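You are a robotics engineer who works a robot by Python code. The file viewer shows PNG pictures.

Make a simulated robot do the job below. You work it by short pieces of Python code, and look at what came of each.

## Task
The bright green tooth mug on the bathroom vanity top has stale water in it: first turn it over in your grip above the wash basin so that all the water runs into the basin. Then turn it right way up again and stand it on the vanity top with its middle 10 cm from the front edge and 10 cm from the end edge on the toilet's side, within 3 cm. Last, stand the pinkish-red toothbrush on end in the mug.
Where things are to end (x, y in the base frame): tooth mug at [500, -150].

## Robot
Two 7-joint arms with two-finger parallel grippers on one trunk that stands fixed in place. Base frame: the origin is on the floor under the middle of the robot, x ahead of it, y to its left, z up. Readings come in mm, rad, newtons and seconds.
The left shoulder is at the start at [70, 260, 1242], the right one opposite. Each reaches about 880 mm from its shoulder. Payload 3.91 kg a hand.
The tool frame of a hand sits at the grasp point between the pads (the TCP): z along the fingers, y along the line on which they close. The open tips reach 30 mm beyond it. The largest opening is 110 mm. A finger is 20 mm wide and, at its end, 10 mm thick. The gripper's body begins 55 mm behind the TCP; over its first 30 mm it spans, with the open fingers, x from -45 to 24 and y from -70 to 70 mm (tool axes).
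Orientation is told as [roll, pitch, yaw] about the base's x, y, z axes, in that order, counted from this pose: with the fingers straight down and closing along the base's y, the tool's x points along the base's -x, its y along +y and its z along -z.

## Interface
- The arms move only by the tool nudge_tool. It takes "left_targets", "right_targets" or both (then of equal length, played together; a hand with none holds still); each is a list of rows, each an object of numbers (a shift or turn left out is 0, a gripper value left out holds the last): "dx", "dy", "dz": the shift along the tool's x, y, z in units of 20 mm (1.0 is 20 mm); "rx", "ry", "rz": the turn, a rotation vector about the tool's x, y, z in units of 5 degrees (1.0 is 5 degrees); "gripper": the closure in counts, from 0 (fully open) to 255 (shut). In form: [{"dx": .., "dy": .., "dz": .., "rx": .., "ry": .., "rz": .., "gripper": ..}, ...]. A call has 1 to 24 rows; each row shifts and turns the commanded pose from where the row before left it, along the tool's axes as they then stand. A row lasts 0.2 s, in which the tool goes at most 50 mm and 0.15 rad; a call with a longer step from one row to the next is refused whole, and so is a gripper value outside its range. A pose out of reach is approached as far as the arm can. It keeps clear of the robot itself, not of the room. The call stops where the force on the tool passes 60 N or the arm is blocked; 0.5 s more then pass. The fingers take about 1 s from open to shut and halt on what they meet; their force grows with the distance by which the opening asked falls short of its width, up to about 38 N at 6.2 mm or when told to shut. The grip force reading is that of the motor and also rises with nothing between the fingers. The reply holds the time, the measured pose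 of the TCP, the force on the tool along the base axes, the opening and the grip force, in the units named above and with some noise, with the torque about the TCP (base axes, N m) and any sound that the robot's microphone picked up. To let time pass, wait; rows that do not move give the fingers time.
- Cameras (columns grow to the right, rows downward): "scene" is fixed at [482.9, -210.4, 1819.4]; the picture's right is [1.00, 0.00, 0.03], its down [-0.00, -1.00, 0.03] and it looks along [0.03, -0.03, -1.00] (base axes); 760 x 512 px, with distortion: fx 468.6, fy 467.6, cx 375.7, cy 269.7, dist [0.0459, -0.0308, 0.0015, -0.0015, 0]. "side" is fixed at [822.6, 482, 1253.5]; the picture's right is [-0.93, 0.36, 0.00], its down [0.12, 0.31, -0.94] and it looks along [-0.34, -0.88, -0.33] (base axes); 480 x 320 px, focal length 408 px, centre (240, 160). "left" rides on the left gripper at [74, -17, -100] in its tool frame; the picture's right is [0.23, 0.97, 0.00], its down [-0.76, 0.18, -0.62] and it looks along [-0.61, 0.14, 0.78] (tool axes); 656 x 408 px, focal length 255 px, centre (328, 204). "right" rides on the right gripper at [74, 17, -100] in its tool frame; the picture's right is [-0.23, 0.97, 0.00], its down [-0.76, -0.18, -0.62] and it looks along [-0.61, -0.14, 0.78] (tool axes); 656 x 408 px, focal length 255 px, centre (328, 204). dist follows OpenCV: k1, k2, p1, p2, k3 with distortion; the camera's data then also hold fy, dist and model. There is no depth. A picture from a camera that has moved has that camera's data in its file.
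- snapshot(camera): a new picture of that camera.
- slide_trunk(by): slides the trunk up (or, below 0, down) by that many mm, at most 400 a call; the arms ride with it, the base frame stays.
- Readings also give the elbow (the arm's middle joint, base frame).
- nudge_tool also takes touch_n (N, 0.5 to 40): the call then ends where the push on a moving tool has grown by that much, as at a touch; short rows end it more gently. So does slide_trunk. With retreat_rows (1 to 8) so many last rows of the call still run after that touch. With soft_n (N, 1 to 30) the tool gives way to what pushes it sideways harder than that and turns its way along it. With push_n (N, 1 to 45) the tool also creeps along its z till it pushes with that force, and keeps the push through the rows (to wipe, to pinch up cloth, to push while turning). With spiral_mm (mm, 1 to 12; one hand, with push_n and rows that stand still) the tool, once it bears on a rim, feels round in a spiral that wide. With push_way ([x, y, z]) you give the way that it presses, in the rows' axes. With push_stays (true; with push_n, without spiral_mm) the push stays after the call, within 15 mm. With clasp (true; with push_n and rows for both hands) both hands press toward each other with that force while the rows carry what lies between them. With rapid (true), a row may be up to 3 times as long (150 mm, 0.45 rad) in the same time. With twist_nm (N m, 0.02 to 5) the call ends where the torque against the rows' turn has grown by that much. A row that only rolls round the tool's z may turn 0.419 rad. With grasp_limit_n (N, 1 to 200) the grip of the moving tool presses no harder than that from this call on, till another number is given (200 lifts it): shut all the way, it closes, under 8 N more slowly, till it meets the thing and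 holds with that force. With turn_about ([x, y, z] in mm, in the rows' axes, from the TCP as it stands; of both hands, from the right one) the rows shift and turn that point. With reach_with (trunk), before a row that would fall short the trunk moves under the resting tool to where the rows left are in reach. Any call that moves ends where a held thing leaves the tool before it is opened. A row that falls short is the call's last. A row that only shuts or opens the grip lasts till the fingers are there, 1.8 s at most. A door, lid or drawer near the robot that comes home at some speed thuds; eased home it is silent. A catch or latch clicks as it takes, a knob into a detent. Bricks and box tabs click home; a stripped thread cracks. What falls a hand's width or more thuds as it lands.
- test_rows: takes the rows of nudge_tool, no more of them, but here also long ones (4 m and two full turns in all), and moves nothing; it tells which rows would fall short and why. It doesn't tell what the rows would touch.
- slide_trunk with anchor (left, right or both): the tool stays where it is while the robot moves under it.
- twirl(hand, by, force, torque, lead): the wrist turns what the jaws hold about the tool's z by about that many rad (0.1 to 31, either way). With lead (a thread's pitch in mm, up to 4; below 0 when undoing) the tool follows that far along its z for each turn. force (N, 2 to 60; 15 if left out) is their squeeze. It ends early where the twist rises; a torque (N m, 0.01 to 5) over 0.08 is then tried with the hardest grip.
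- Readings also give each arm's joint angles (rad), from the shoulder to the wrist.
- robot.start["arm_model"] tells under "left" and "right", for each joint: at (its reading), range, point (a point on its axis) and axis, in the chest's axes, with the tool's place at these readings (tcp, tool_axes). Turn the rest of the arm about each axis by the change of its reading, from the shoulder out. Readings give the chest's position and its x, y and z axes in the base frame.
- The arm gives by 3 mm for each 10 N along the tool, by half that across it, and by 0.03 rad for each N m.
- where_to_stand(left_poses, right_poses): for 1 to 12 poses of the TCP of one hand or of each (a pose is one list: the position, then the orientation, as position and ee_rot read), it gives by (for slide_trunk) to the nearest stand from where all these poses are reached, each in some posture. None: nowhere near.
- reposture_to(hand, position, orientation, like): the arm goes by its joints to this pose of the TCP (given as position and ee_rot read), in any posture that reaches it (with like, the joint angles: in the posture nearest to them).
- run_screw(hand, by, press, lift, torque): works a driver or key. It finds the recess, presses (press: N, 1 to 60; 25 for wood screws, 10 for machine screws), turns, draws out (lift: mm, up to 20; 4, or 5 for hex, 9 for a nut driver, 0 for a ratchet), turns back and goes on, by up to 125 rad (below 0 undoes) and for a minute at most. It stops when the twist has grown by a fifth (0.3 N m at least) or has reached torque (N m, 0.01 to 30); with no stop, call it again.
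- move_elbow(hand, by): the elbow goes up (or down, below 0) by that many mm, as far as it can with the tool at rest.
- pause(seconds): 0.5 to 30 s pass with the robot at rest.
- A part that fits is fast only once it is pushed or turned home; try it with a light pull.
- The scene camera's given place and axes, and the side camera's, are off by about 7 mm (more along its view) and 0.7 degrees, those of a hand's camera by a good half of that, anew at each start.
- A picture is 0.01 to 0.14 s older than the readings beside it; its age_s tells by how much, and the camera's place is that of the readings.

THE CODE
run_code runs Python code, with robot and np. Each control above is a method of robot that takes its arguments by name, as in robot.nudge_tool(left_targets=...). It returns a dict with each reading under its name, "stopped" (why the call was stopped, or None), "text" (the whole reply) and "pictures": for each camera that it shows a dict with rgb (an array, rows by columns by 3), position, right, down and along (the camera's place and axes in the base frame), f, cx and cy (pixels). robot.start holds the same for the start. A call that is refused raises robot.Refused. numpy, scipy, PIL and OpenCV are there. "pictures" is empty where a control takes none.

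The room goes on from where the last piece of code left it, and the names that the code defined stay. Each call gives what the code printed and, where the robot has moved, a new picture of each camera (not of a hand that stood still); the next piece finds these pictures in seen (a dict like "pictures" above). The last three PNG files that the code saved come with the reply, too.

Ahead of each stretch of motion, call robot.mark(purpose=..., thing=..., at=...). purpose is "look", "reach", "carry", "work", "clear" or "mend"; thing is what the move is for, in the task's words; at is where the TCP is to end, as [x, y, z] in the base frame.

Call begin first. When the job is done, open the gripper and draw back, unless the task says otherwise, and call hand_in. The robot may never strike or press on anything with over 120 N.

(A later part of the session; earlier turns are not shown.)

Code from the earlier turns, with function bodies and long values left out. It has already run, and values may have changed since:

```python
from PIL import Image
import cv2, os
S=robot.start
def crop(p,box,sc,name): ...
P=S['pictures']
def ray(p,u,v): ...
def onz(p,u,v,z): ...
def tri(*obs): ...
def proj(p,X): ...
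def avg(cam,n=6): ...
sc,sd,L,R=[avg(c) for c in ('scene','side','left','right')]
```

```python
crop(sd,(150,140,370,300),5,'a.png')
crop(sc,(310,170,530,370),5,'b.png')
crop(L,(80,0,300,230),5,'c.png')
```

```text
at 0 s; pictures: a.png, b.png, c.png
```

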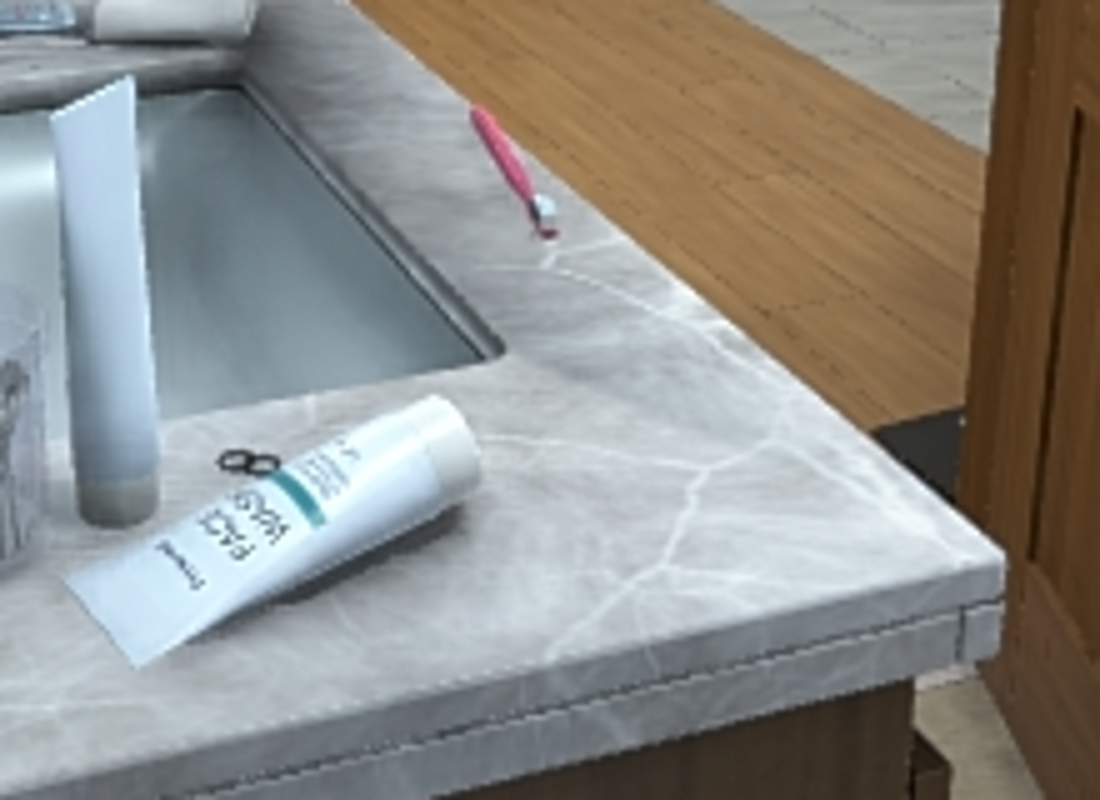

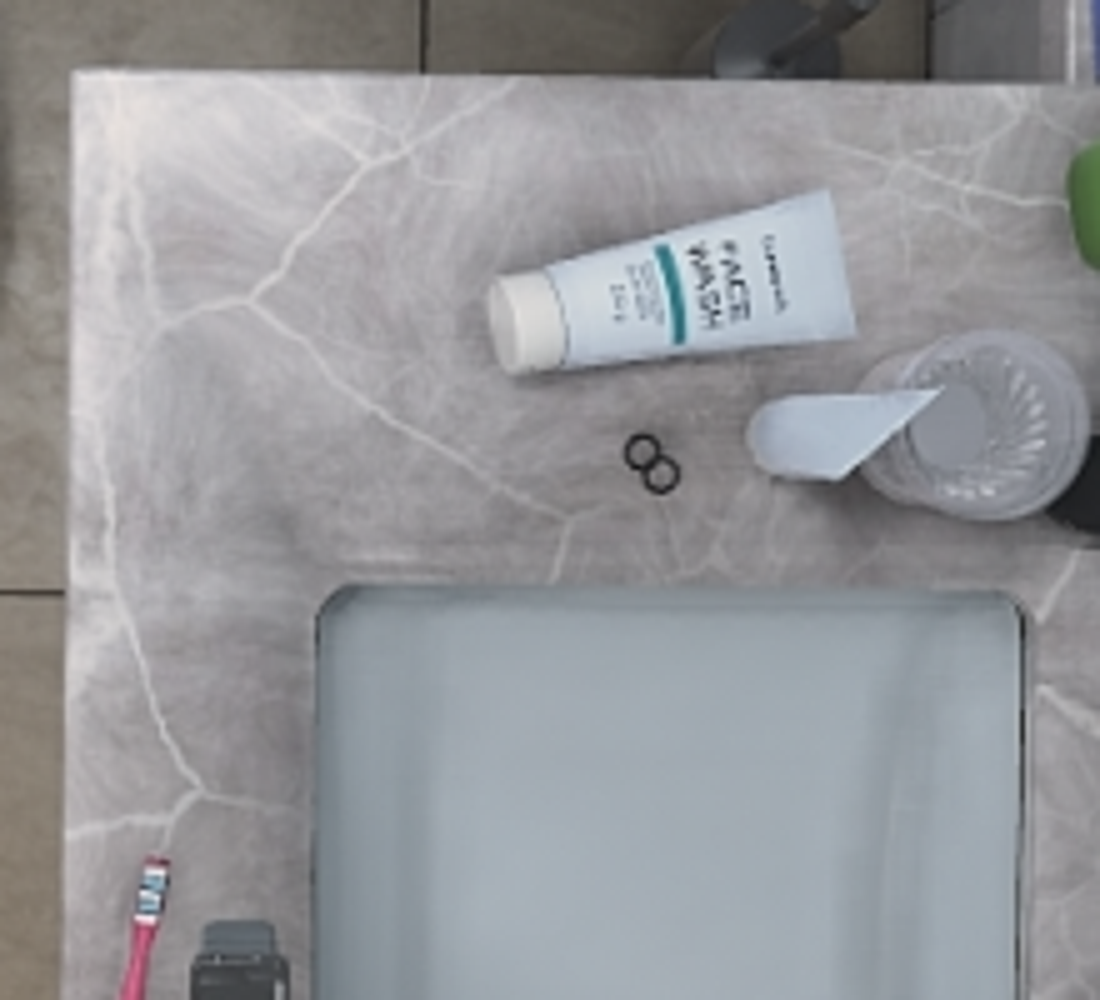

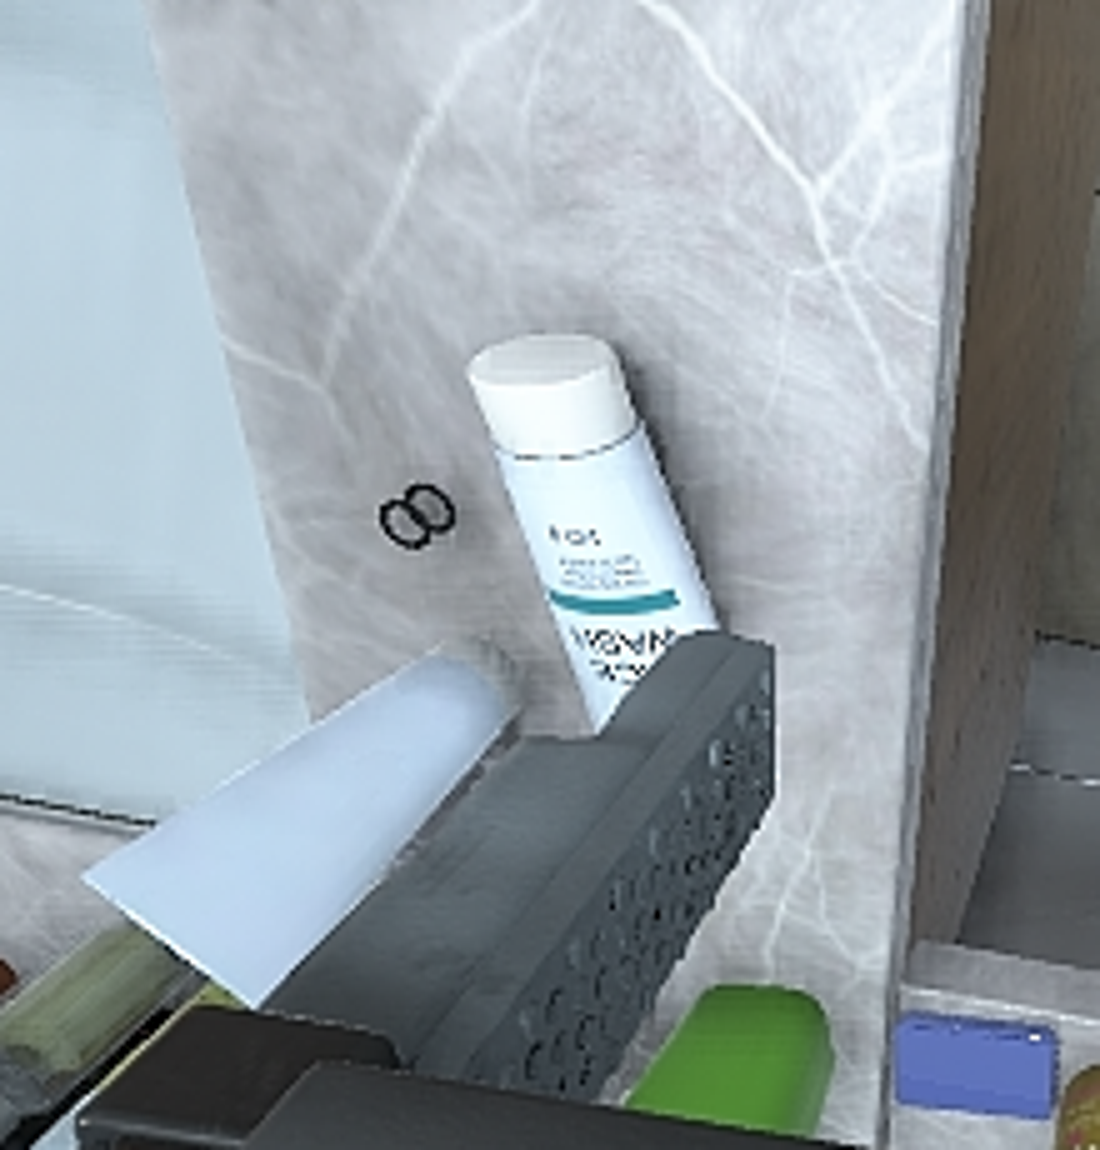

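```python
from scipy.optimize import least_squares
from scipy.spatial.transform import Rotation as Ro
def C(x0,y0,s): return lambda u,v:(x0+u/s,y0+v/s)
sdA=C(20,140,6);scB=C(450,175,7);RC=C(330,0,4);sdD=C(150,140,5);scE=C(310,170,5);LF=C(80,0,5);sdG=C(200,0,5);scH=C(300,0,7);scI=C(200,330,5);RB=C(180,0,5)
pts={
'corner':({'sc':scE(73,70),'sd':sdD(1005,553)},1),
'v1':({'sc':scE(250,301),'sd':sdD(704,470),'R':RC(818,52)},1),
'v2':({'sc':scE(368,164),'sd':sdD(665,567),'R':RC(961,182),'L':LF(815,198)},1),
'v3':({'sc':scE(201,793),'sd':sdD(545,266),'R':RC(162,165)},1),
'v4':({'sc':scE(568,519),'L':LF(322,386)},1),
'v5':({'sc':scB(290,190),'L':LF(812,860)},1),
'ring1':({'sc':scE(643,453),'sd':sdD(262,465),'R':RC(559,570),'L':LF(430,509)},0),
'ring2':({'sc':scE(661,474),'sd':sdD(236,460),'L':LF(405,524)},0),
'fw1':({'sc':scB(181,231),'sd':sdA(946,801),'R':RC(797,671)},0),
'fw2':({'sc':scB(220,436),'sd':sdA(857,695)},0),
't1':({'sc':scB(342,509),'sd':sdA(840,140),'L':LF(256,1008)},0),
't2':({'sc':scB(194,637),'sd':sdA(939,88),'L':LF(82,879)},0),
'drain':({'sc':(467.7,388.2),'L':(53.3,92.7),'R':(314.3,179)},0),
'head':({'sc':scI(702,93),'R':RB(790,168),'sd':sdD(545,205)},0),
'tail':({'R':RB(156,207),'sd':sdD(477,108)},0),
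'cap':({'sc':scB(779,457),'sd':sdA(380,402)},0),
's1':({'sc':scB(927,321),'sd':sdA(213,521)},0),
's2':({'sc':scB(1007,474),'sd':sdA(122,470)},0),
'spray':({'sc':(480+407/4,463/4),'sd':sdA(268,783)},0),
'jar':({'sc':scB(411,560),'sd':sdA(708,392)},0),
'mug':({'sc':scB(748,210),'sd':sdA(405,573)},0),
'gold':({'sc':scB(1036,774),'sd':sdA(138,278)},0),
'white':({'sc':(440+737/5,140+902/5),'sd':sdA(268,80)},0),
}
ctrl=[('sd',sdG(542,492.5),(530.1,-15.1,1144.7),1),('sd',sdG(802,582),(530.1,105,1144.7),1.5),('sd',sdG(165,368),(477.7,-470.7,1122.7),1),('sd',sdG(259,400),(477.7,-350.7,1122.7),1),
('sc',scH(692,930),(530.1,-25,1144.7),(1.5,8)),('sc',scI(790,121),(477.7,-350.7,1122.7),(1.,5))]
cams0={'sc':sc,'sd':sd,'L':L,'R':R};cn=list(cams0)
def adj(p,x):
    q=dict(p);Rm=Ro.from_rotvec(x[3:6]).as_matrix();q['position']=p['position']+x[:3]
    for k in('right','down','along'):q[k]=Rm@p[k]
    return q
names=list(pts)
X0=np.array([tri(*[(cams0[c],*uv) for c,uv in pts[n][0].items()])[0] for n in names])
def res(x):
    cs={c:adj(cams0[c],x[6*i:6*i+6]) for i,c in enumerate(cn)};zc=x[24];X=x[25:].reshape(-1,3);r=[]
    for i,c in enumerate(cn):
        s=1 if i<2 else .55
        r+=list(x[6*i:6*i+3]/(6*s))+list(x[6*i+3:6*i+6]/(0.009*s))
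    for n,Y in zip(names,X):
        for c,uv in pts[n][0].items(): r+=list((proj(cs[c],Y)[0]-uv)/0.5)
        if pts[n][1]: r.append((Y[2]-zc)/.3)
    for c,uv,Y,s in ctrl: r+=list((proj(cs[c],Y)[0]-uv)/np.array(s))
    return np.array(r)
o=least_squares(res,np.r_[np.zeros(24),848,X0.ravel()],loss='soft_l1',x_scale='jac')
x=o.x;print(o.cost,x[:24].reshape(4,6).round(4),x[24])
cams={c:adj(cams0[c],x[6*i:6*i+6]) for i,c in enumerate(cn)};CX=x[:24].reshape(4,6).copy()
W=dict(zip(names,x[25:].reshape(-1,3)))
for n in names: print(n,W[n].round(1),{c:(proj(cams[c],W[n])[0]-uv).round(1).tolist() for c,uv in pts[n][0].items()})
for c,uv,Y,s in ctrl: print(c,proj(cams[c],Y)[0]-uv)
zc=x[24]
print(onz(cams['sc'],*scE(65,830),zc),onz(cams['sc'],*scB(1000,91),zc))
```

```text
13.003542179136412 [[-1.5138e+00 -5.0000e-03  1.6249e+00  1.0700e-02  3.1000e-03  1.2100e-02]
 [ 1.8907e+00  2.5501e+00 -2.4760e-01  2.0000e-04 -3.7000e-03  2.0000e-03]
 [-2.5142e+00 -1.5768e+00  4.1613e+00 -2.1000e-03  1.1000e-03  2.7000e-03]
 [ 6.5200e-01  2.4956e+00 -1.5095e+00 -5.0000e-04  7.0000e-04 -3.0000e-04]] 848.6622427177626
corner [402.5 -51.6 848.6] {'sc': [0.1, -0.0], 'sd': [0.1, -0.1]}
v1 [ 475.7 -145.   848.7] {'sc': [-0.2, -0.4], 'sd': [0.8, -0.1], 'R': [-0.2, 0.3]}
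v2 [524.5 -88.3 848.6] {'sc': [0.1, -0.0], 'sd': [-0.8, 0.1], 'R': [0.2, -0.1], 'L': [-0.2, -0.1]}
v3 [ 458.2 -350.4  848.7] {'sc': [0.0, -0.0], 'sd': [-0.6, -0.0], 'R': [0.0, -0.2]}
v4 [ 609.8 -235.3  848.7] {'sc': [0.2, 0.2], 'L': [0.2, -0.1]}
v5 [749.2 -83.4 848.7] {'sc': [0.1, -0.1], 'L': [-0.1, -0.2]}
ring1 [ 640.  -206.8  852. ] {'sc': [0.1, -0.1], 'sd': [0.2, -0.0], 'R': [-0.1, 0.3], 'L': [0.1, -0.1]}
ring2 [ 647.8 -216.1  851. ] {'sc': [0.1, 0.3], 'sd': [0.3, -0.0], 'L': [0.1, 0.1]}
fw1 [716.  -96.  849.8] {'sc': [-0.2, -0.2], 'sd': [-0.6, -0.2], 'R': [-0.0, -0.3]}
fw2 [ 728.4 -157.1  850.1] {'sc': [-0.2, -0.1], 'sd': [-0.2, -0.0]}
t1 [ 716.7 -184.6 1015.2] {'sc': [-0.4, 0.4], 'sd': [0.1, 0.1], 'L': [0.1, 0.5]}
t2 [ 681.  -215.4 1016.6] {'sc': [0.1, -0.4], 'sd': [-0.0, 0.2], 'L': [-0.2, -0.1]}
drain [ 735.4 -509.3  714. ] {'sc': [-0.1, -0.1], 'L': [0.0, 0.1], 'R': [-0.1, 0.0]}
head [ 439.  -390.9  862.1] {'sc': [0.0, 0.6], 'R': [0.2, -0.0], 'sd': [0.0, 0.1]}
tail [ 410.  -555.3  856.2] {'R': [-0.0, 0.1], 'sd': [0.2, 0.0]}
cap [ 847.9 -167.1  963.1] {'sc': [0.1, 0.0], 'sd': [0.1, 0.0]}
s1 [ 889.7 -129.9  954.3] {'sc': [-0.2, -0.0], 'sd': [-0.2, -0.1]}
s2 [ 913.1 -170.4  953.3] {'sc': [0.2, 0.0], 'sd': [0.1, 0.0]}
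spray [868.4  53.3 988.5] {'sc': [0.0, 0.0], 'sd': [0.0, 0.0]}
jar [ 759.1 -195.   938.1] {'sc': [0.1, 0.0], 'sd': [0.1, 0.0]}
mug [ 845.4 -100.1  945.9] {'sc': [0.1, 0.0], 'sd': [0.1, 0.0]}
gold [ 910.5 -249.3  976.6] {'sc': [0.2, 0.0], 'sd': [0.2, 0.1]}
white [ 872.7 -308.2 1014.6] {'sc': [-0.4, -0.0], 'sd': [-0.5, -0.1]}
sd [ 0.08157194 -0.1424203 ]
sd [0.88898356 0.17326427]
sd [-0.12825964 -0.2195522 ]
sd [-0.20797254 -0.03173729]
sc [-1.31538817 -0.03414189]
sc [0.63345381 1.03224195]
[ 402.10006244 -366.14706105  848.66224272] [960.21063723 -51.48319157 848.66224272]
at 0 s; pictures: none, as the robot has not moved
```

```python
Sc,Sd=cams['sc'],cams['sd']
rim=[(618,140),(640,108),(700,88),(760,78),(815,78),(850,105),(868,160),(879,230),(876,290),(850,322),(790,338),(730,346),(670,340),(642,315),(627,260),(618,200)]
Q=np.array([onz(Sc,*scB(*q),945) for q in rim])[:,:2]
def f(x):
    c,s=np.cos(x[2]),np.sin(x[2]);D=Q-x[:2];u=D@[c,s];v=D@[-s,c]
    return ((abs(u/x[3])**x[5]+abs(v/x[4])**x[5])**(1/x[5])-1)*33
o=least_squares(f,[845,-100,.17,33,33,4]);print(o.x,np.degrees(o.x[2]),o.fun.round(1))
print('base',[onz(Sc,*scB(*q),849).round(0) for q in [(514,220),(520,280),(540,330),(575,349)]])
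print('jar r',onz(Sc,*scB(411,427),938),onz(Sc,*scB(411,693),938))
print('bottle shoulder',[onz(Sc,*scB(*q),z).round(0) for z in(915,925) for q in [(695,415),(695,520),(645,467)]],'cap',onz(Sc,*scB(779,425),963))
print('basin',[onz(Sc,*q,849).round(0) for q in [(373,287),(515,288),(372,507),(513,508)]])
print('tap',tri((Sc,503,412),(Sd,*sdA(615,95))))
print('ebrush',tri((Sc,*scB(850,705)),(Sd,*sdA(368,180))))
print('cab corner',tri((Sc,480+537/4,378/4),(Sd,*sdA(222,126))),tri((Sc,480+537/4,378/4),(Sd,*sdA(115,135))),tri((Sc,480+537/4,378/4),(Sd,*sdA(98,143))))
print('water',[onz(Sc,*scB(752,250),z).round(0) for z in (860,870,880,890)])
AM=S['arm_model']
def fk(h,q,chest=np.array([0.2,.6,1241.4])):
    m=AM[h];Rr=np.eye(3);t=np.zeros(3);ps=[];ax=[]
    for i in range(7):
        p=np.array(m['point'][i]);a=np.array(m['axis'][i]);a=a/np.linalg.norm(a)
        ps.append(Rr@p+t+chest);ax.append(Rr@a)
        Ri=Ro.from_rotvec(a*(q[i]-m['at'][i])).as_matrix()
        t=t+Rr@(p-Ri@p);Rr=Rr@Ri
    return Rr@np.array(m['tcp'])+t+chest,Rr@np.array(m['tool_axes']).T,np.array(ps),np.array(ax)
np.set_printoptions(suppress=True,precision=3,linewidth=160)
for h in('left','right'):
    a=fk(h,np.zeros(7));print(h,a[0],a[1].round(2),a[2].round(0),a[3].round(2),sep='\n')
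crop(sd,(0,0,160,200),5,'a.png')
```

```text
[ 8.45718467e+02 -1.00577531e+02  1.68204969e-01  3.40948249e+01
  3.50297479e+01  3.79425416e+00] 9.63743483857626 [ 0.2  0.1 -0.1  0.1  0.  -0.3 -0.1  0.1  0.1  0.4  0.1 -0.2 -0.5  0.1
 -0.   0. ]
base [array([816., -92., 849.]), array([ 818., -110.,  849.]), array([ 824., -124.,  849.]), array([ 835., -130.,  849.])]
jar r [ 758.29304484 -158.94754721  938.        ] [ 759.49332393 -231.07559308  938.        ]
bottle shoulder [array([ 845., -153.,  915.]), array([ 845., -182.,  915.]), array([ 831., -168.,  915.]), array([ 841., -154.,  925.]), array([ 841., -183.,  925.]), array([ 827., -168.,  925.])] cap [ 847.53236144 -158.64642963  963.        ]
basin [array([ 504., -263.,  849.]), array([ 801., -262.,  849.]), array([ 508., -720.,  849.]), array([ 802., -722.,  849.])]
tap (array([ 754.4, -494.8,  935.5]), [1.5, 1.5])
ebrush (array([ 846.7, -230.9, 1005.3]), [1.8, 1.8])
cab corner (array([ 858.9,   46.2, 1113.7]), [0.2, 0.2]) (array([ 868.7,   48. , 1111.3]), [7.7, 7.7]) (array([ 870.5,   48.7, 1109.9]), [8.7, 8.7])
water [array([ 882., -101.,  860.]), array([ 878., -102.,  870.]), array([ 874., -103.,  880.]), array([ 870., -104.,  890.])]
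left
[ 69.949 260.614 363.428]
[[-1.  0. -0.]
 [ 0.  1. -0.]
 [ 0. -0. -1.]]
[[  70.  189. 1241.]
 [  70.  261. 1241.]
 [  70.  261. 1128.]
 [ 101.  261.  863.]
 [  70.  261.  631.]
 [  70.  261.  553.]
 [  70.  261.  498.]]
[[ 0. -1.  0.]
 [ 1. -0.  0.]
 [-0.  0.  1.]
 [ 0. -1.  0.]
 [ 1. -0. -0.]
 [-0. -1.  0.]
 [ 0.  0.  1.]]
right
[  70.115 -259.382  363.393]
[[-1.  0.  0.]
 [ 0.  1. -0.]
 [-0. -0. -1.]]
[[  70. -187. 1242.]
 [  70. -259. 1242.]
 [  70. -259. 1128.]
 [ 101. -259.  863.]
 [  70. -259.  631.]
 [  70. -259.  553.]
 [  70. -259.  498.]]
[[ 0. -1.  0.]
 [-1. -0. -0.]
 [ 0. -0. -1.]
 [-0. -1.  0.]
 [-1.  0. -0.]
 [-0. -1.  0.]
 [ 0. -0. -1.]]
at 0 s; pictures: a.png
```

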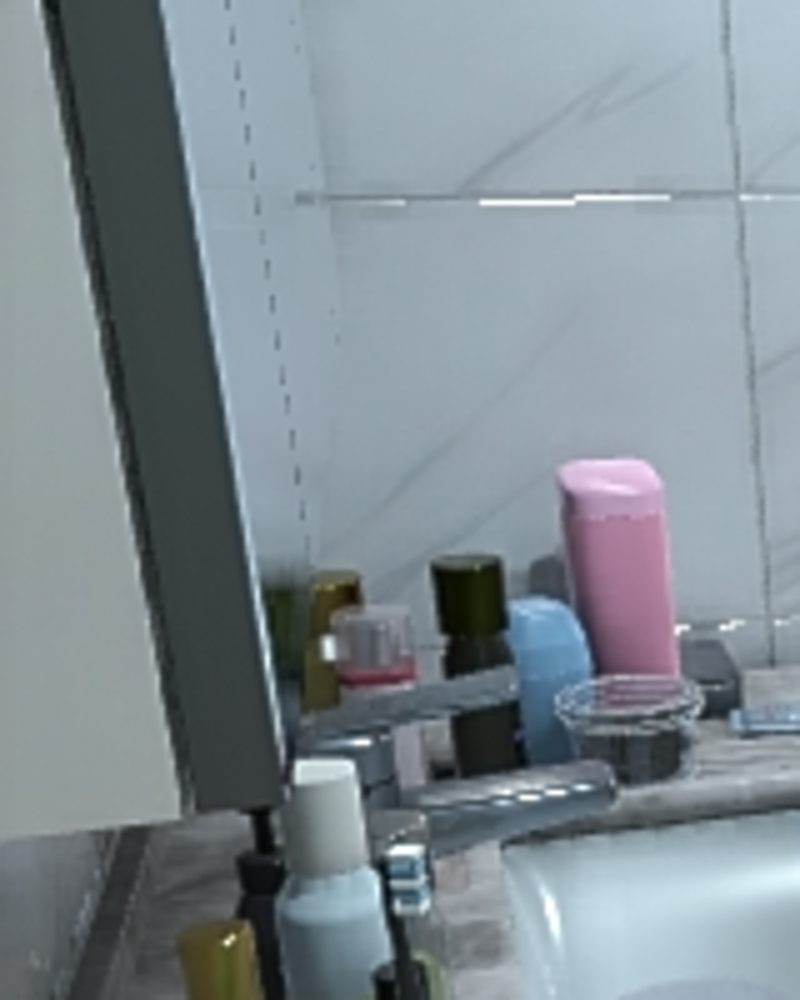

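```python
print('L J6 face',onz(Sc,*scH(770,295),1364),'conn',onz(Sc,*scH(757,363),1364),'cable',onz(Sc,*scH(760,470),1355))
print('L body top edge',onz(Sc,*scH(600,690),1277),onz(Sc,*scH(865,695),1277),'rail',onz(Sc,*scH(595,742),1245),onz(Sc,*scH(850,745),1230),'block',onz(Sc,*scH(720,805),1238))
print('R body',onz(Sc,*scI(692,270),1255),onz(Sc,*scI(876,270),1255),'rail',onz(Sc,*scI(700,227),1208),'block',onz(Sc,*scI(790,165),1200),onz(Sc,*scI(790,212),1216),'side',onz(Sc,*scI(955,383),1210))
a=fk('right',S['right_joint angles']);print(a[2],a[3])
print('R J6 conn',onz(Sc,*scI(920,505),1343),'J5 face',onz(Sc,*scI(760,830),1408+25))
def Rtool(yaw,pitch,roll=0):
    y,p=np.radians([yaw,pitch])
    z=np.array([np.cos(y)*np.cos(p),np.sin(y)*np.cos(p),-np.sin(p)]);yy=np.array([-np.sin(y),np.cos(y),0]);xx=np.cross(yy,z)
    return np.stack([xx,yy,z],1)@Ro.from_rotvec([0,0,np.radians(roll)]).as_matrix()
def cyl(c,r,z0,z1):
    t=np.linspace(0,2*np.pi,48,endpoint=False)
    return np.array([[c[0]+r*np.cos(a),c[1]+r*np.sin(a),z] for a in t for z in np.linspace(z0,z1,12)]+[[c[0]+r*k*np.cos(a),c[1]+r*k*np.sin(a),z1] for a in t[::3] for k in(0,.5)])
tube=np.array([(1-s)*np.array([699+14*np.cos(a+.71),-200+14*np.sin(a+.71),865])+s*np.array([699+18*np.cos(a),-200+15.4*np.cos(a),1016]) for s in np.linspace(0,1,25) for a in np.linspace(0,6.283,24,endpoint=False)])
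OB={'jar':cyl((759,-195),36,849,938),'tube':tube,'bottle':np.r_[cyl((848,-167),14.5,849,915),cyl((848,-167),8.5,915,963)],
'serum':np.array([[889.7+23.4*s,-130-40*s,z] for s in np.linspace(0,1,8) for z in np.linspace(900,954,8)]),
'ebrush':cyl((847,-231),9,849,1008),'spray':cyl((868,53),25,849,989),'fw':np.r_[cyl((600,-152),22,849,888),cyl((650,-142),28,849,878)],
'cab':np.array([[859+dx,y,1113+dz] for y in np.arange(-700,50,8) for dx,dz in [(0,k) for k in range(0,300,10)]+[(k,0) for k in range(0,100,10)]]),
'tap':np.array([[x,y,z] for x in np.arange(754,900,10) for y in(-520,-495,-470) for z in ((940,) if x<790 else (940,1000))])}
def dbox(Pn,lo,hi):
    d=np.maximum(np.array(lo)-Pn,Pn-np.array(hi));return np.linalg.norm(np.maximum(d,0),axis=1)+np.minimum(d.max(1),0)
def hand_clear(p,Rm,gap):
    g=gap/2
    B={'body':((-24,-57,-107),(24,57,-55)),'blk':((-45,-22,-100),(-24,22,-55)),'cam':((54,-3,-125),(98,37,-82)),'neck':((-33,-33,-190),(33,33,-107))}
    for s in(1,-1):
        B['tip%d'%s]=((-10,min(s*g,s*(g+10)),0),(10,max(s*g,s*(g+10)),30))
        B['fin%d'%s]=((-12,min(s*g,s*(g+16)),-62),(12,max(s*g,s*(g+16)),6))
    out={}
    for n,Pn in OB.items():
        T=(Pn-p)@Rm;out[n]=min((round(float(dbox(T,*b).min())),k) for k,b in B.items())
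    return out
M=np.array([845.7,-100.5])
for yaw in(9.6,5):
  for pit in(35,40,45):
    for u,z in((-8,922),(-8,928),(0,922)):
        p=np.r_[M+u*np.array([np.cos(np.radians(yaw)),np.sin(np.radians(yaw))]),z]
        c=hand_clear(p,Rtool(yaw,pit),80);print(yaw,pit,u,z,{k:v for k,v in c.items() if v[0]<35})
```

```text
L J6 face [ 525.229    1.597 1364.   ] conn [ 523.561   -7.636 1364.   ] cable [ 525.014  -18.413 1355.   ]
L body top edge [ 506.46   -22.489 1277.   ] [ 550.136  -22.373 1277.   ] rail [ 507.167  -20.396 1245.   ] [ 553.516  -15.025 1230.   ] block [ 529.686  -28.612 1238.   ]
R body [ 454.457 -358.959 1255.   ] [ 498.867 -358.846 1255.   ] rail [ 454.161 -360.047 1208.   ] block [ 477.406 -345.478 1200.   ] [ 477.66  -354.152 1216.   ] side [ 521.286 -400.094 1210.   ]
[[  70.    -187.    1241.5  ]
 [  70.    -259.3   1241.5  ]
 [ 115.733 -336.545 1310.994]
 [ 250.58  -504.647 1468.116]
 [ 444.84  -388.212 1408.479]
 [ 477.11  -414.862 1343.193]
 [ 477.174 -414.926 1288.193]] [[ 0.    -1.     0.   ]
 [-0.835  0.     0.55 ]
 [ 0.403 -0.681  0.612]
 [-0.133  0.618  0.775]
 [ 0.648 -0.538  0.54 ]
 [ 0.638  0.77   0.001]
 [ 0.002  0.    -1.   ]]
R J6 conn [ 505.748 -383.706 1343.   ] J5 face [ 475.392 -404.555 1433.   ]
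9.6 35 -8 922 {'jar': (1, 'body'), 'tube': (28, 'neck'), 'bottle': (-4, 'fin-1'), 'serum': (17, 'tip-1'), 'fw': (32, 'cam')}
9.6 35 -8 928 {'jar': (5, 'body'), 'tube': (28, 'neck'), 'bottle': (0, 'fin-1'), 'serum': (17, 'tip-1')}
9.6 35 0 922 {'jar': (4, 'body'), 'tube': (28, 'neck'), 'bottle': (-4, 'fin-1'), 'serum': (9, 'tip-1')}
9.6 40 -8 922 {'jar': (5, 'body'), 'tube': (28, 'neck'), 'bottle': (-4, 'fin-1'), 'serum': (18, 'tip-1')}
9.6 40 -8 928 {'jar': (9, 'body'), 'tube': (28, 'neck'), 'bottle': (1, 'fin-1'), 'serum': (17, 'tip-1')}
9.6 40 0 922 {'jar': (10, 'body'), 'tube': (28, 'neck'), 'bottle': (-4, 'fin-1'), 'serum': (10, 'tip-1')}
9.6 45 -8 922 {'jar': (9, 'body'), 'tube': (28, 'neck'), 'bottle': (-4, 'fin-1'), 'serum': (19, 'tip-1')}
9.6 45 -8 928 {'jar': (14, 'body'), 'tube': (28, 'neck'), 'bottle': (0, 'fin-1'), 'serum': (19, 'tip-1')}
9.6 45 0 922 {'jar': (15, 'body'), 'tube': (28, 'neck'), 'bottle': (-4, 'fin-1'), 'serum': (11, 'tip-1')}
5 35 -8 922 {'jar': (1, 'body'), 'tube': (34, 'body'), 'bottle': (-3, 'fin-1'), 'serum': (20, 'tip-1'), 'fw': (34, 'cam')}
5 35 -8 928 {'jar': (5, 'body'), 'tube': (33, 'body'), 'bottle': (0, 'fin-1'), 'serum': (20, 'tip-1')}
5 35 0 922 {'jar': (4, 'body'), 'bottle': (-4, 'fin-1'), 'serum': (13, 'tip-1')}
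5 40 -8 922 {'jar': (5, 'body'), 'bottle': (-3, 'fin-1'), 'serum': (21, 'tip-1')}
5 40 -8 928 {'jar': (9, 'body'), 'bottle': (0, 'fin-1'), 'serum': (21, 'tip-1')}
5 40 0 922 {'jar': (9, 'body'), 'bottle': (-4, 'fin-1'), 'serum': (14, 'tip-1')}
5 45 -8 922 {'jar': (9, 'body'), 'bottle': (-2, 'fin-1'), 'serum': (22, 'tip-1')}
5 45 -8 928 {'jar': (14, 'body'), 'bottle': (1, 'fin-1'), 'serum': (22, 'tip-1')}
5 45 0 922 {'jar': (14, 'body'), 'bottle': (-4, 'fin-1'), 'serum': (15, 'tip-1')}
at 0 s; pictures: none, as the robot has not moved
```

```python
def toolR(rot): return Ro.from_euler('xyz',rot).as_matrix()@np.diag([-1.,1,-1])
def ontool(p,uv,pos,rot,x=10):
    o,d=ray(p,*uv);Rm=toolR(rot);o=(o-np.array(pos))@Rm;d=d@Rm;return (o+d*(x-o[0])/d[0]).round(1)
for q in [(775,648),(722,631),(690,640),(597,737),(520,735),(400,860),(260,1008),(440,1070)]: print('L',q,ontool(cams['L'],LF(*q),S['left_position'],S['left_ee_rot']),ontool(L,LF(*q),S['left_position'],S['left_ee_rot']))
print(ontool(L,LF(774,800),S['left_position'],S['left_ee_rot'],-10))
for q in [(373,517),(430,504),(455,515),(523,595),(588,597),(665,680),(845,855),(655,905)]: print('R',q,ontool(cams['R'],RC(*q),S['right_position'],S['right_ee_rot']),ontool(R,RC(*q),S['right_position'],S['right_ee_rot']))
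print(ontool(R,RC(374,645),S['right_position'],S['right_ee_rot'],-10))
sc2=avg('scene',16)
im=sc2['rgb'][220:262,525:580].astype(float);im=np.clip((im-70)*2.2,0,255).astype(np.uint8)
Image.fromarray(im).resize((55*18,42*18),Image.LANCZOS).save('a.png')
crop(R,(120,110,580,300),3,'b.png')
crop(L,(100,110,560,300),3,'c.png')
```

```text
L (775, 648) [ 10.  -56.1  29.6] [ 10.  -53.   28.5]
L (722, 631) [ 10.  -62.1  31. ] [ 10.  -58.8  29.8]
L (690, 640) [ 10.  -64.3  27.2] [ 10.  -60.9  26.3]
L (597, 737) [ 10.  -65.    3.8] [ 10.  -61.6   3.8]
L (520, 735) [ 10.  -70.8   1.5] [ 10.  -67.2   1.6]
L (400, 860) [ 10.  -70.6 -20. ] [ 10. -67. -19.]
L (260, 1008) [ 10.  -70.3 -38.5] [ 10.  -66.8 -36.8]
L (440, 1070) [ 10.  -57.7 -41.4] [ 10.  -54.7 -39.7]
[-10.  -53.6  30.9]
R (373, 517) [10.  56.6 31.6] [10.  54.6 31.3]
R (430, 504) [10.  64.  31.9] [10.  62.  31.5]
R (455, 515) [10.  65.6 27.3] [10.  63.6 26.9]
R (523, 595) [10.  65.2  4.9] [10.  63.2  4.3]
R (588, 597) [10.  70.7  1.9] [10.  68.7  1.3]
R (665, 680) [ 10.   70.2 -15.1] [ 10.   68.2 -15.9]
R (845, 855) [ 10.   70.5 -40.5] [ 10.   68.5 -41.5]
R (655, 905) [ 10.   56.2 -42.5] [ 10.   54.1 -43.5]
[-10.   54.8  31.6]
at 0 s; pictures: a.png, b.png, c.png
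```

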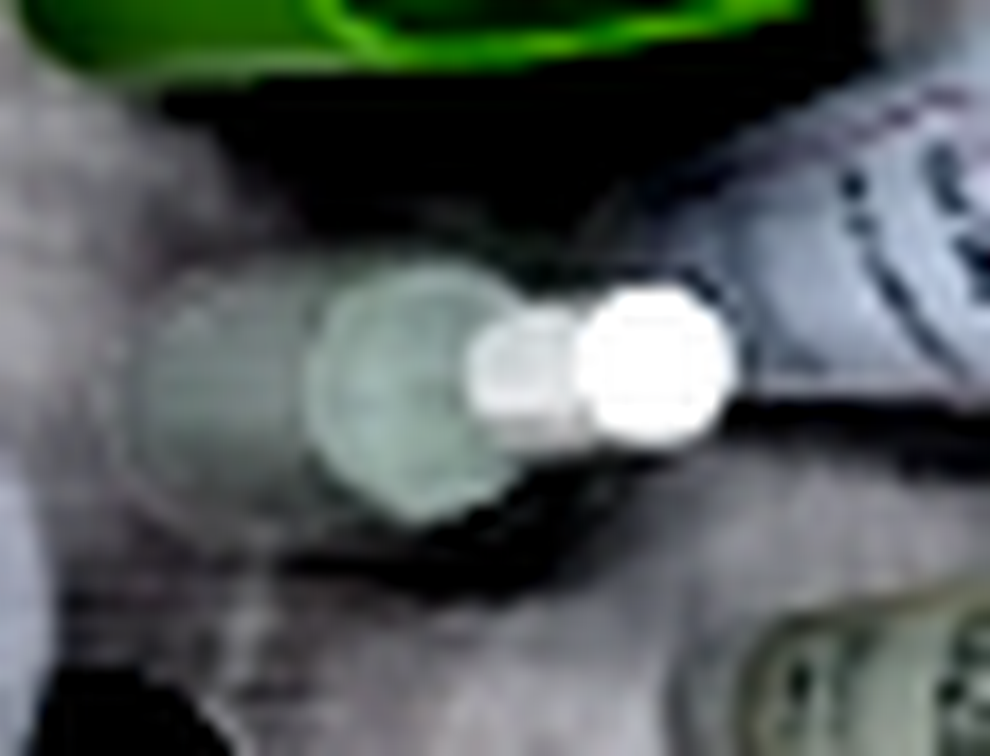

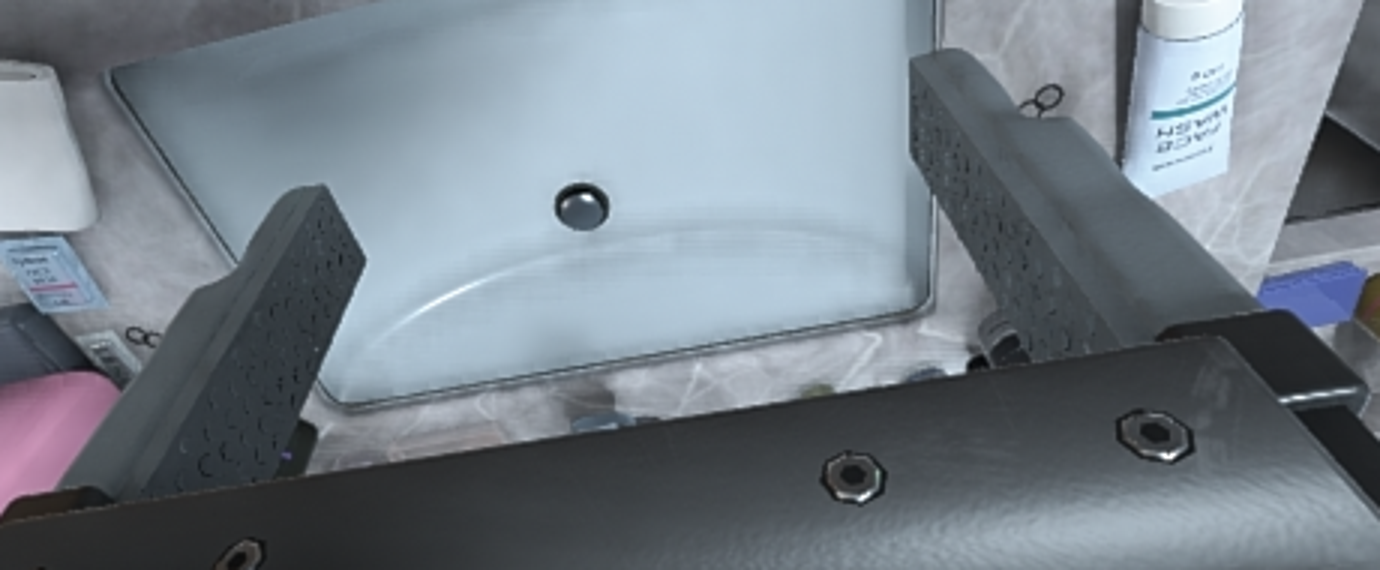

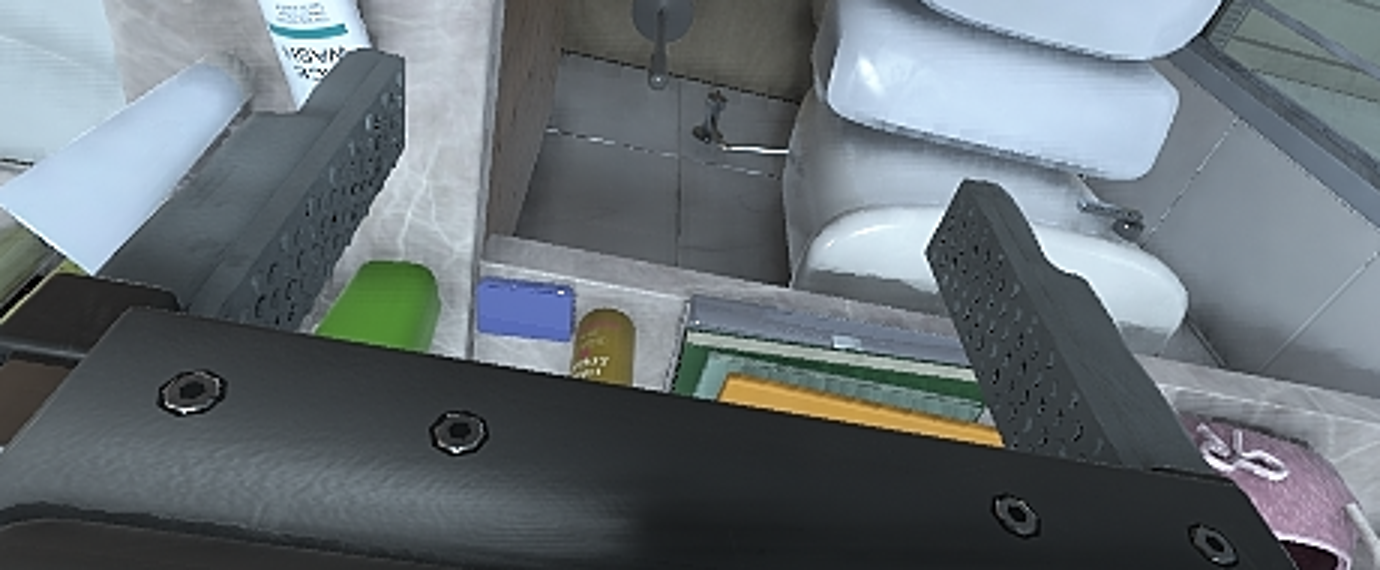

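```python
from scipy.interpolate import CubicSpline, PchipInterpolator
from scipy.spatial.transform import Slerp
RG=np.array(AM['right']['range'])
def ik(p,Rm,q0,w=0.02,chest=np.array([0.2,.6,1241.4])):
    def f(q):
        a=fk('right',q,chest);return np.r_[(a[0]-p)/100,Ro.from_matrix(a[1]@Rm.T).as_rotvec()*2,w*(q-q0)]
    o=least_squares(f,np.clip(q0,RG[:,0]+.03,RG[:,1]-.03),bounds=(RG[:,0]+.02,RG[:,1]-.02));return o.x,np.linalg.norm(o.fun[:6])
def torows(p0,R0,poses):
    rows=[]
    for ps in poses:
        p,Rm=ps[0],ps[1]
        d=R0.T@(p-p0)/20;r=np.degrees(Ro.from_matrix(R0.T@Rm).as_rotvec())/5
        row=dict(zip(('dx','dy','dz','rx','ry','rz'),map(float,np.r_[d,r])))
        if len(ps)>2 and ps[2] is not None: row['gripper']=float(ps[2])
        rows.append(row);p0,R0=p,Rm
    return rows
def path(ps,Rs,n,ease=True,rw=300):
    ps=np.array(ps,float);rr=Ro.from_matrix(np.array(Rs))
    d=[max(np.linalg.norm(ps[i+1]-ps[i]),rw*(rr[i].inv()*rr[i+1]).magnitude()) for i in range(len(ps)-1)]
    t=np.r_[0,np.cumsum(d)];t/=t[-1]
    v=np.ones(n)
    if ease:
        k=np.arange(n);v=np.minimum(1,np.minimum((k+1)/3,(n-k)/3))
    s=np.clip(np.cumsum(v)/v.sum(),0,1)
    return list(zip(PchipInterpolator(t,ps)(s),Slerp(t,rr)(s).as_matrix()))
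def steps(rows): return max(20*np.linalg.norm([r['dx'],r['dy'],r['dz']]) for r in rows),max(np.radians(5)*np.linalg.norm([r['rx'],r['ry'],r['rz']]) for r in rows)
st=S
def cur(): return np.array(st['right_position'],float),toolR(st['right_ee_rot'])
YAW,PIT=9.0,38
eu=np.array([np.cos(np.radians(9.6)),np.sin(np.radians(9.6)),0]);ev=np.array([-eu[1],eu[0],0]);ez=np.array([0,0,1.])
def mp(u,v,z): return np.r_[M,0]+u*eu+v*ev+z*ez
Rg=Rtool(YAW,PIT)
p0,R0=cur()
pre=mp(-32,6,992)
app=path([p0,(640,-235,1135),(770,-118,1085),pre],[R0,Rtool(5,62),Rg,Rg],15)
rows=torows(p0,R0,app);print(steps(rows))
t=robot.test_rows(right_targets=rows);print(t)
q=np.array(st['right_joint angles'])
def Rp(yaw,phi,fw=0):
    Z=Ro.from_euler('z',yaw,degrees=True).as_matrix()
    return Z@Ro.from_euler('y',fw,degrees=True).as_matrix()@Ro.from_euler('x',phi,degrees=True).as_matrix()@Rtool(0,PIT)
seq=app[2::3]+[(mp(-12,0,932),Rg),(np.array([770,-110,1130.]),Rg),(np.array([650,-450,1020.]),Rp(0,0))]+[(np.array([650,-480,z]),Rp(0,-ph,fw)) for ph,fw,z in((30,10,990),(60,20,960),(90,25,950),(120,25,970),(150,15,1010),(180,5,1040))]
for p,Rm in seq:
    q,e=ik(p,Rm,q);a=fk('right',q);print(p.round(0),q.round(2),round(e,3),'elbow',a[2][3].round(0),'J5',a[2][4].round(0),'J6',a[2][5].round(0),a[3][5].round(2))
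print(robot.test_rows(right_targets=torows(p0,R0,seq))['text'])
```

```text
(np.float64(45.42631051532802), np.float64(0.09507449247307903))
{'stopped': None, 'text': 'right hand would fall short: row 7, 8, 9, 10, 11, 12, 13, 14 (row 7: joint 1, 2 at its end (1 is at the shoulder); short by 8.0 mm and 0.017 rad; another posture of the arm reaches the last pose; with reach_with the robot looks for a place from which the rows are in reach)', 'right hand would fall short': 'row 7, 8, 9, 10, 11, 12, 13, 14 (row 7: joint 1, 2 at its end (1 is at the shoulder); short by 8.0 mm and 0.017 rad; another posture of the arm reaches the last pose; with reach_with the robot looks for a place from which the rows are in reach)', 'pictures': {}}
[ 531. -352. 1150.] [-0.68  2.48  0.68  1.87 -1.04  0.43  2.61] 0.0 elbow [ 283. -477. 1468.] J5 [ 460. -339. 1403.] J6 [ 500. -354. 1338.] [0.48 0.87 0.09]
[ 613. -263. 1140.] [-1.    2.55  1.12  1.75 -1.17  0.09  2.64] 0.001 elbow [ 354. -449. 1408.] J5 [ 501. -268. 1382.] J6 [ 537. -269. 1314.] [0.37 0.91 0.19]
[ 702. -173. 1120.] [-1.13  2.55  1.12  1.73 -0.78 -0.23  2.52] 0.489 elbow [ 373. -449. 1369.] J5 [ 519. -270. 1325.] J6 [ 556. -244. 1263.] [0.24 0.84 0.49]
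[ 781. -112. 1072.] [-1.13  2.55  0.89  1.72 -0.29 -0.33  2.35] 1.241 elbow [ 374. -452. 1363.] J5 [ 526. -299. 1271.] J6 [ 566. -257. 1219.] [0.15 0.71 0.69]
[ 813. -100.  992.] [-1.13  2.55  0.76  1.72 -0.17 -0.29  2.34] 1.847 elbow [ 374. -454. 1359.] J5 [ 524. -319. 1242.] J6 [ 564. -277. 1190.] [0.17 0.7  0.69]
[ 834. -103.  932.] [-1.13  2.55  0.67  1.72 -0.12 -0.27  2.34] 2.272 elbow [ 374. -456. 1357.] J5 [ 523. -333. 1225.] J6 [ 562. -293. 1172.] [0.19 0.71 0.67]
[ 770. -110. 1130.] [-1.13  2.55  1.02  1.71 -0.41 -0.33  2.36] 1.014 elbow [ 374. -450. 1366.] J5 [ 526. -284. 1303.] J6 [ 568. -242. 1252.] [0.13 0.71 0.69]
[ 650. -450. 1020.] [-1.13  2.13  0.67  1.78 -0.29 -0.45  2.14] 0.0 elbow [ 276. -571. 1311.] J5 [ 456. -478. 1194.] J6 [ 500. -450. 1137.] [0.52 0.54 0.66]
[ 650 -480  990] [-1.13  2.36  0.53  1.72 -0.56 -0.6   2.08] 0.0 elbow [ 336. -513. 1337.] J5 [ 495. -426. 1189.] J6 [ 520. -421. 1116.] [0.59 0.76 0.26]
[ 650 -480  960] [-1.13  2.55  0.35  1.73 -0.62 -0.69  1.88] 0.31 elbow [ 371. -463. 1351.] J5 [ 500. -393. 1168.] J6 [ 514. -405. 1093.] [ 0.53  0.85 -0.04]
[ 650 -480  950] [-1.13  2.55  0.26  1.8  -0.49 -0.93  1.37] 0.61 elbow [ 370. -465. 1349.] J5 [ 478. -403. 1151.] J6 [ 489. -410. 1075.] [ 0.5   0.86 -0.  ]
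[ 650 -480  970] [-1.13  2.55  0.12  1.86 -0.09 -1.24  0.66] 0.646 elbow [ 368. -469. 1348.] J5 [ 452. -425. 1133.] J6 [ 468. -411. 1059.] [0.47 0.84 0.26]
[ 650 -480 1010] [-1.13  2.55  0.15  1.89 -0.03 -1.49  0.21] 0.896 elbow [ 369. -468. 1348.] J5 [ 452. -415. 1135.] J6 [ 469. -394. 1063.] [0.44 0.83 0.34]
[ 650 -480 1040] [-1.13  2.55  0.21  1.97 -0.96 -1.93  0.68] 1.267 elbow [ 370. -466. 1349.] J5 [ 440. -393. 1138.] J6 [ 422. -428. 1071.] [ 0.39  0.77 -0.51]
right hand would fall short: row 3, 4, 5, 6, 7, 8, 10, 11, 12, 13, 14 (row 3: joint 1, 2 at its end (1 is at the shoulder); short by 92.0 mm and 0.192 rad; another posture of the arm reaches the last pose; with reach_with the robot looks for a place from which the rows are in reach)
at 0 s; pictures: scene, side
```

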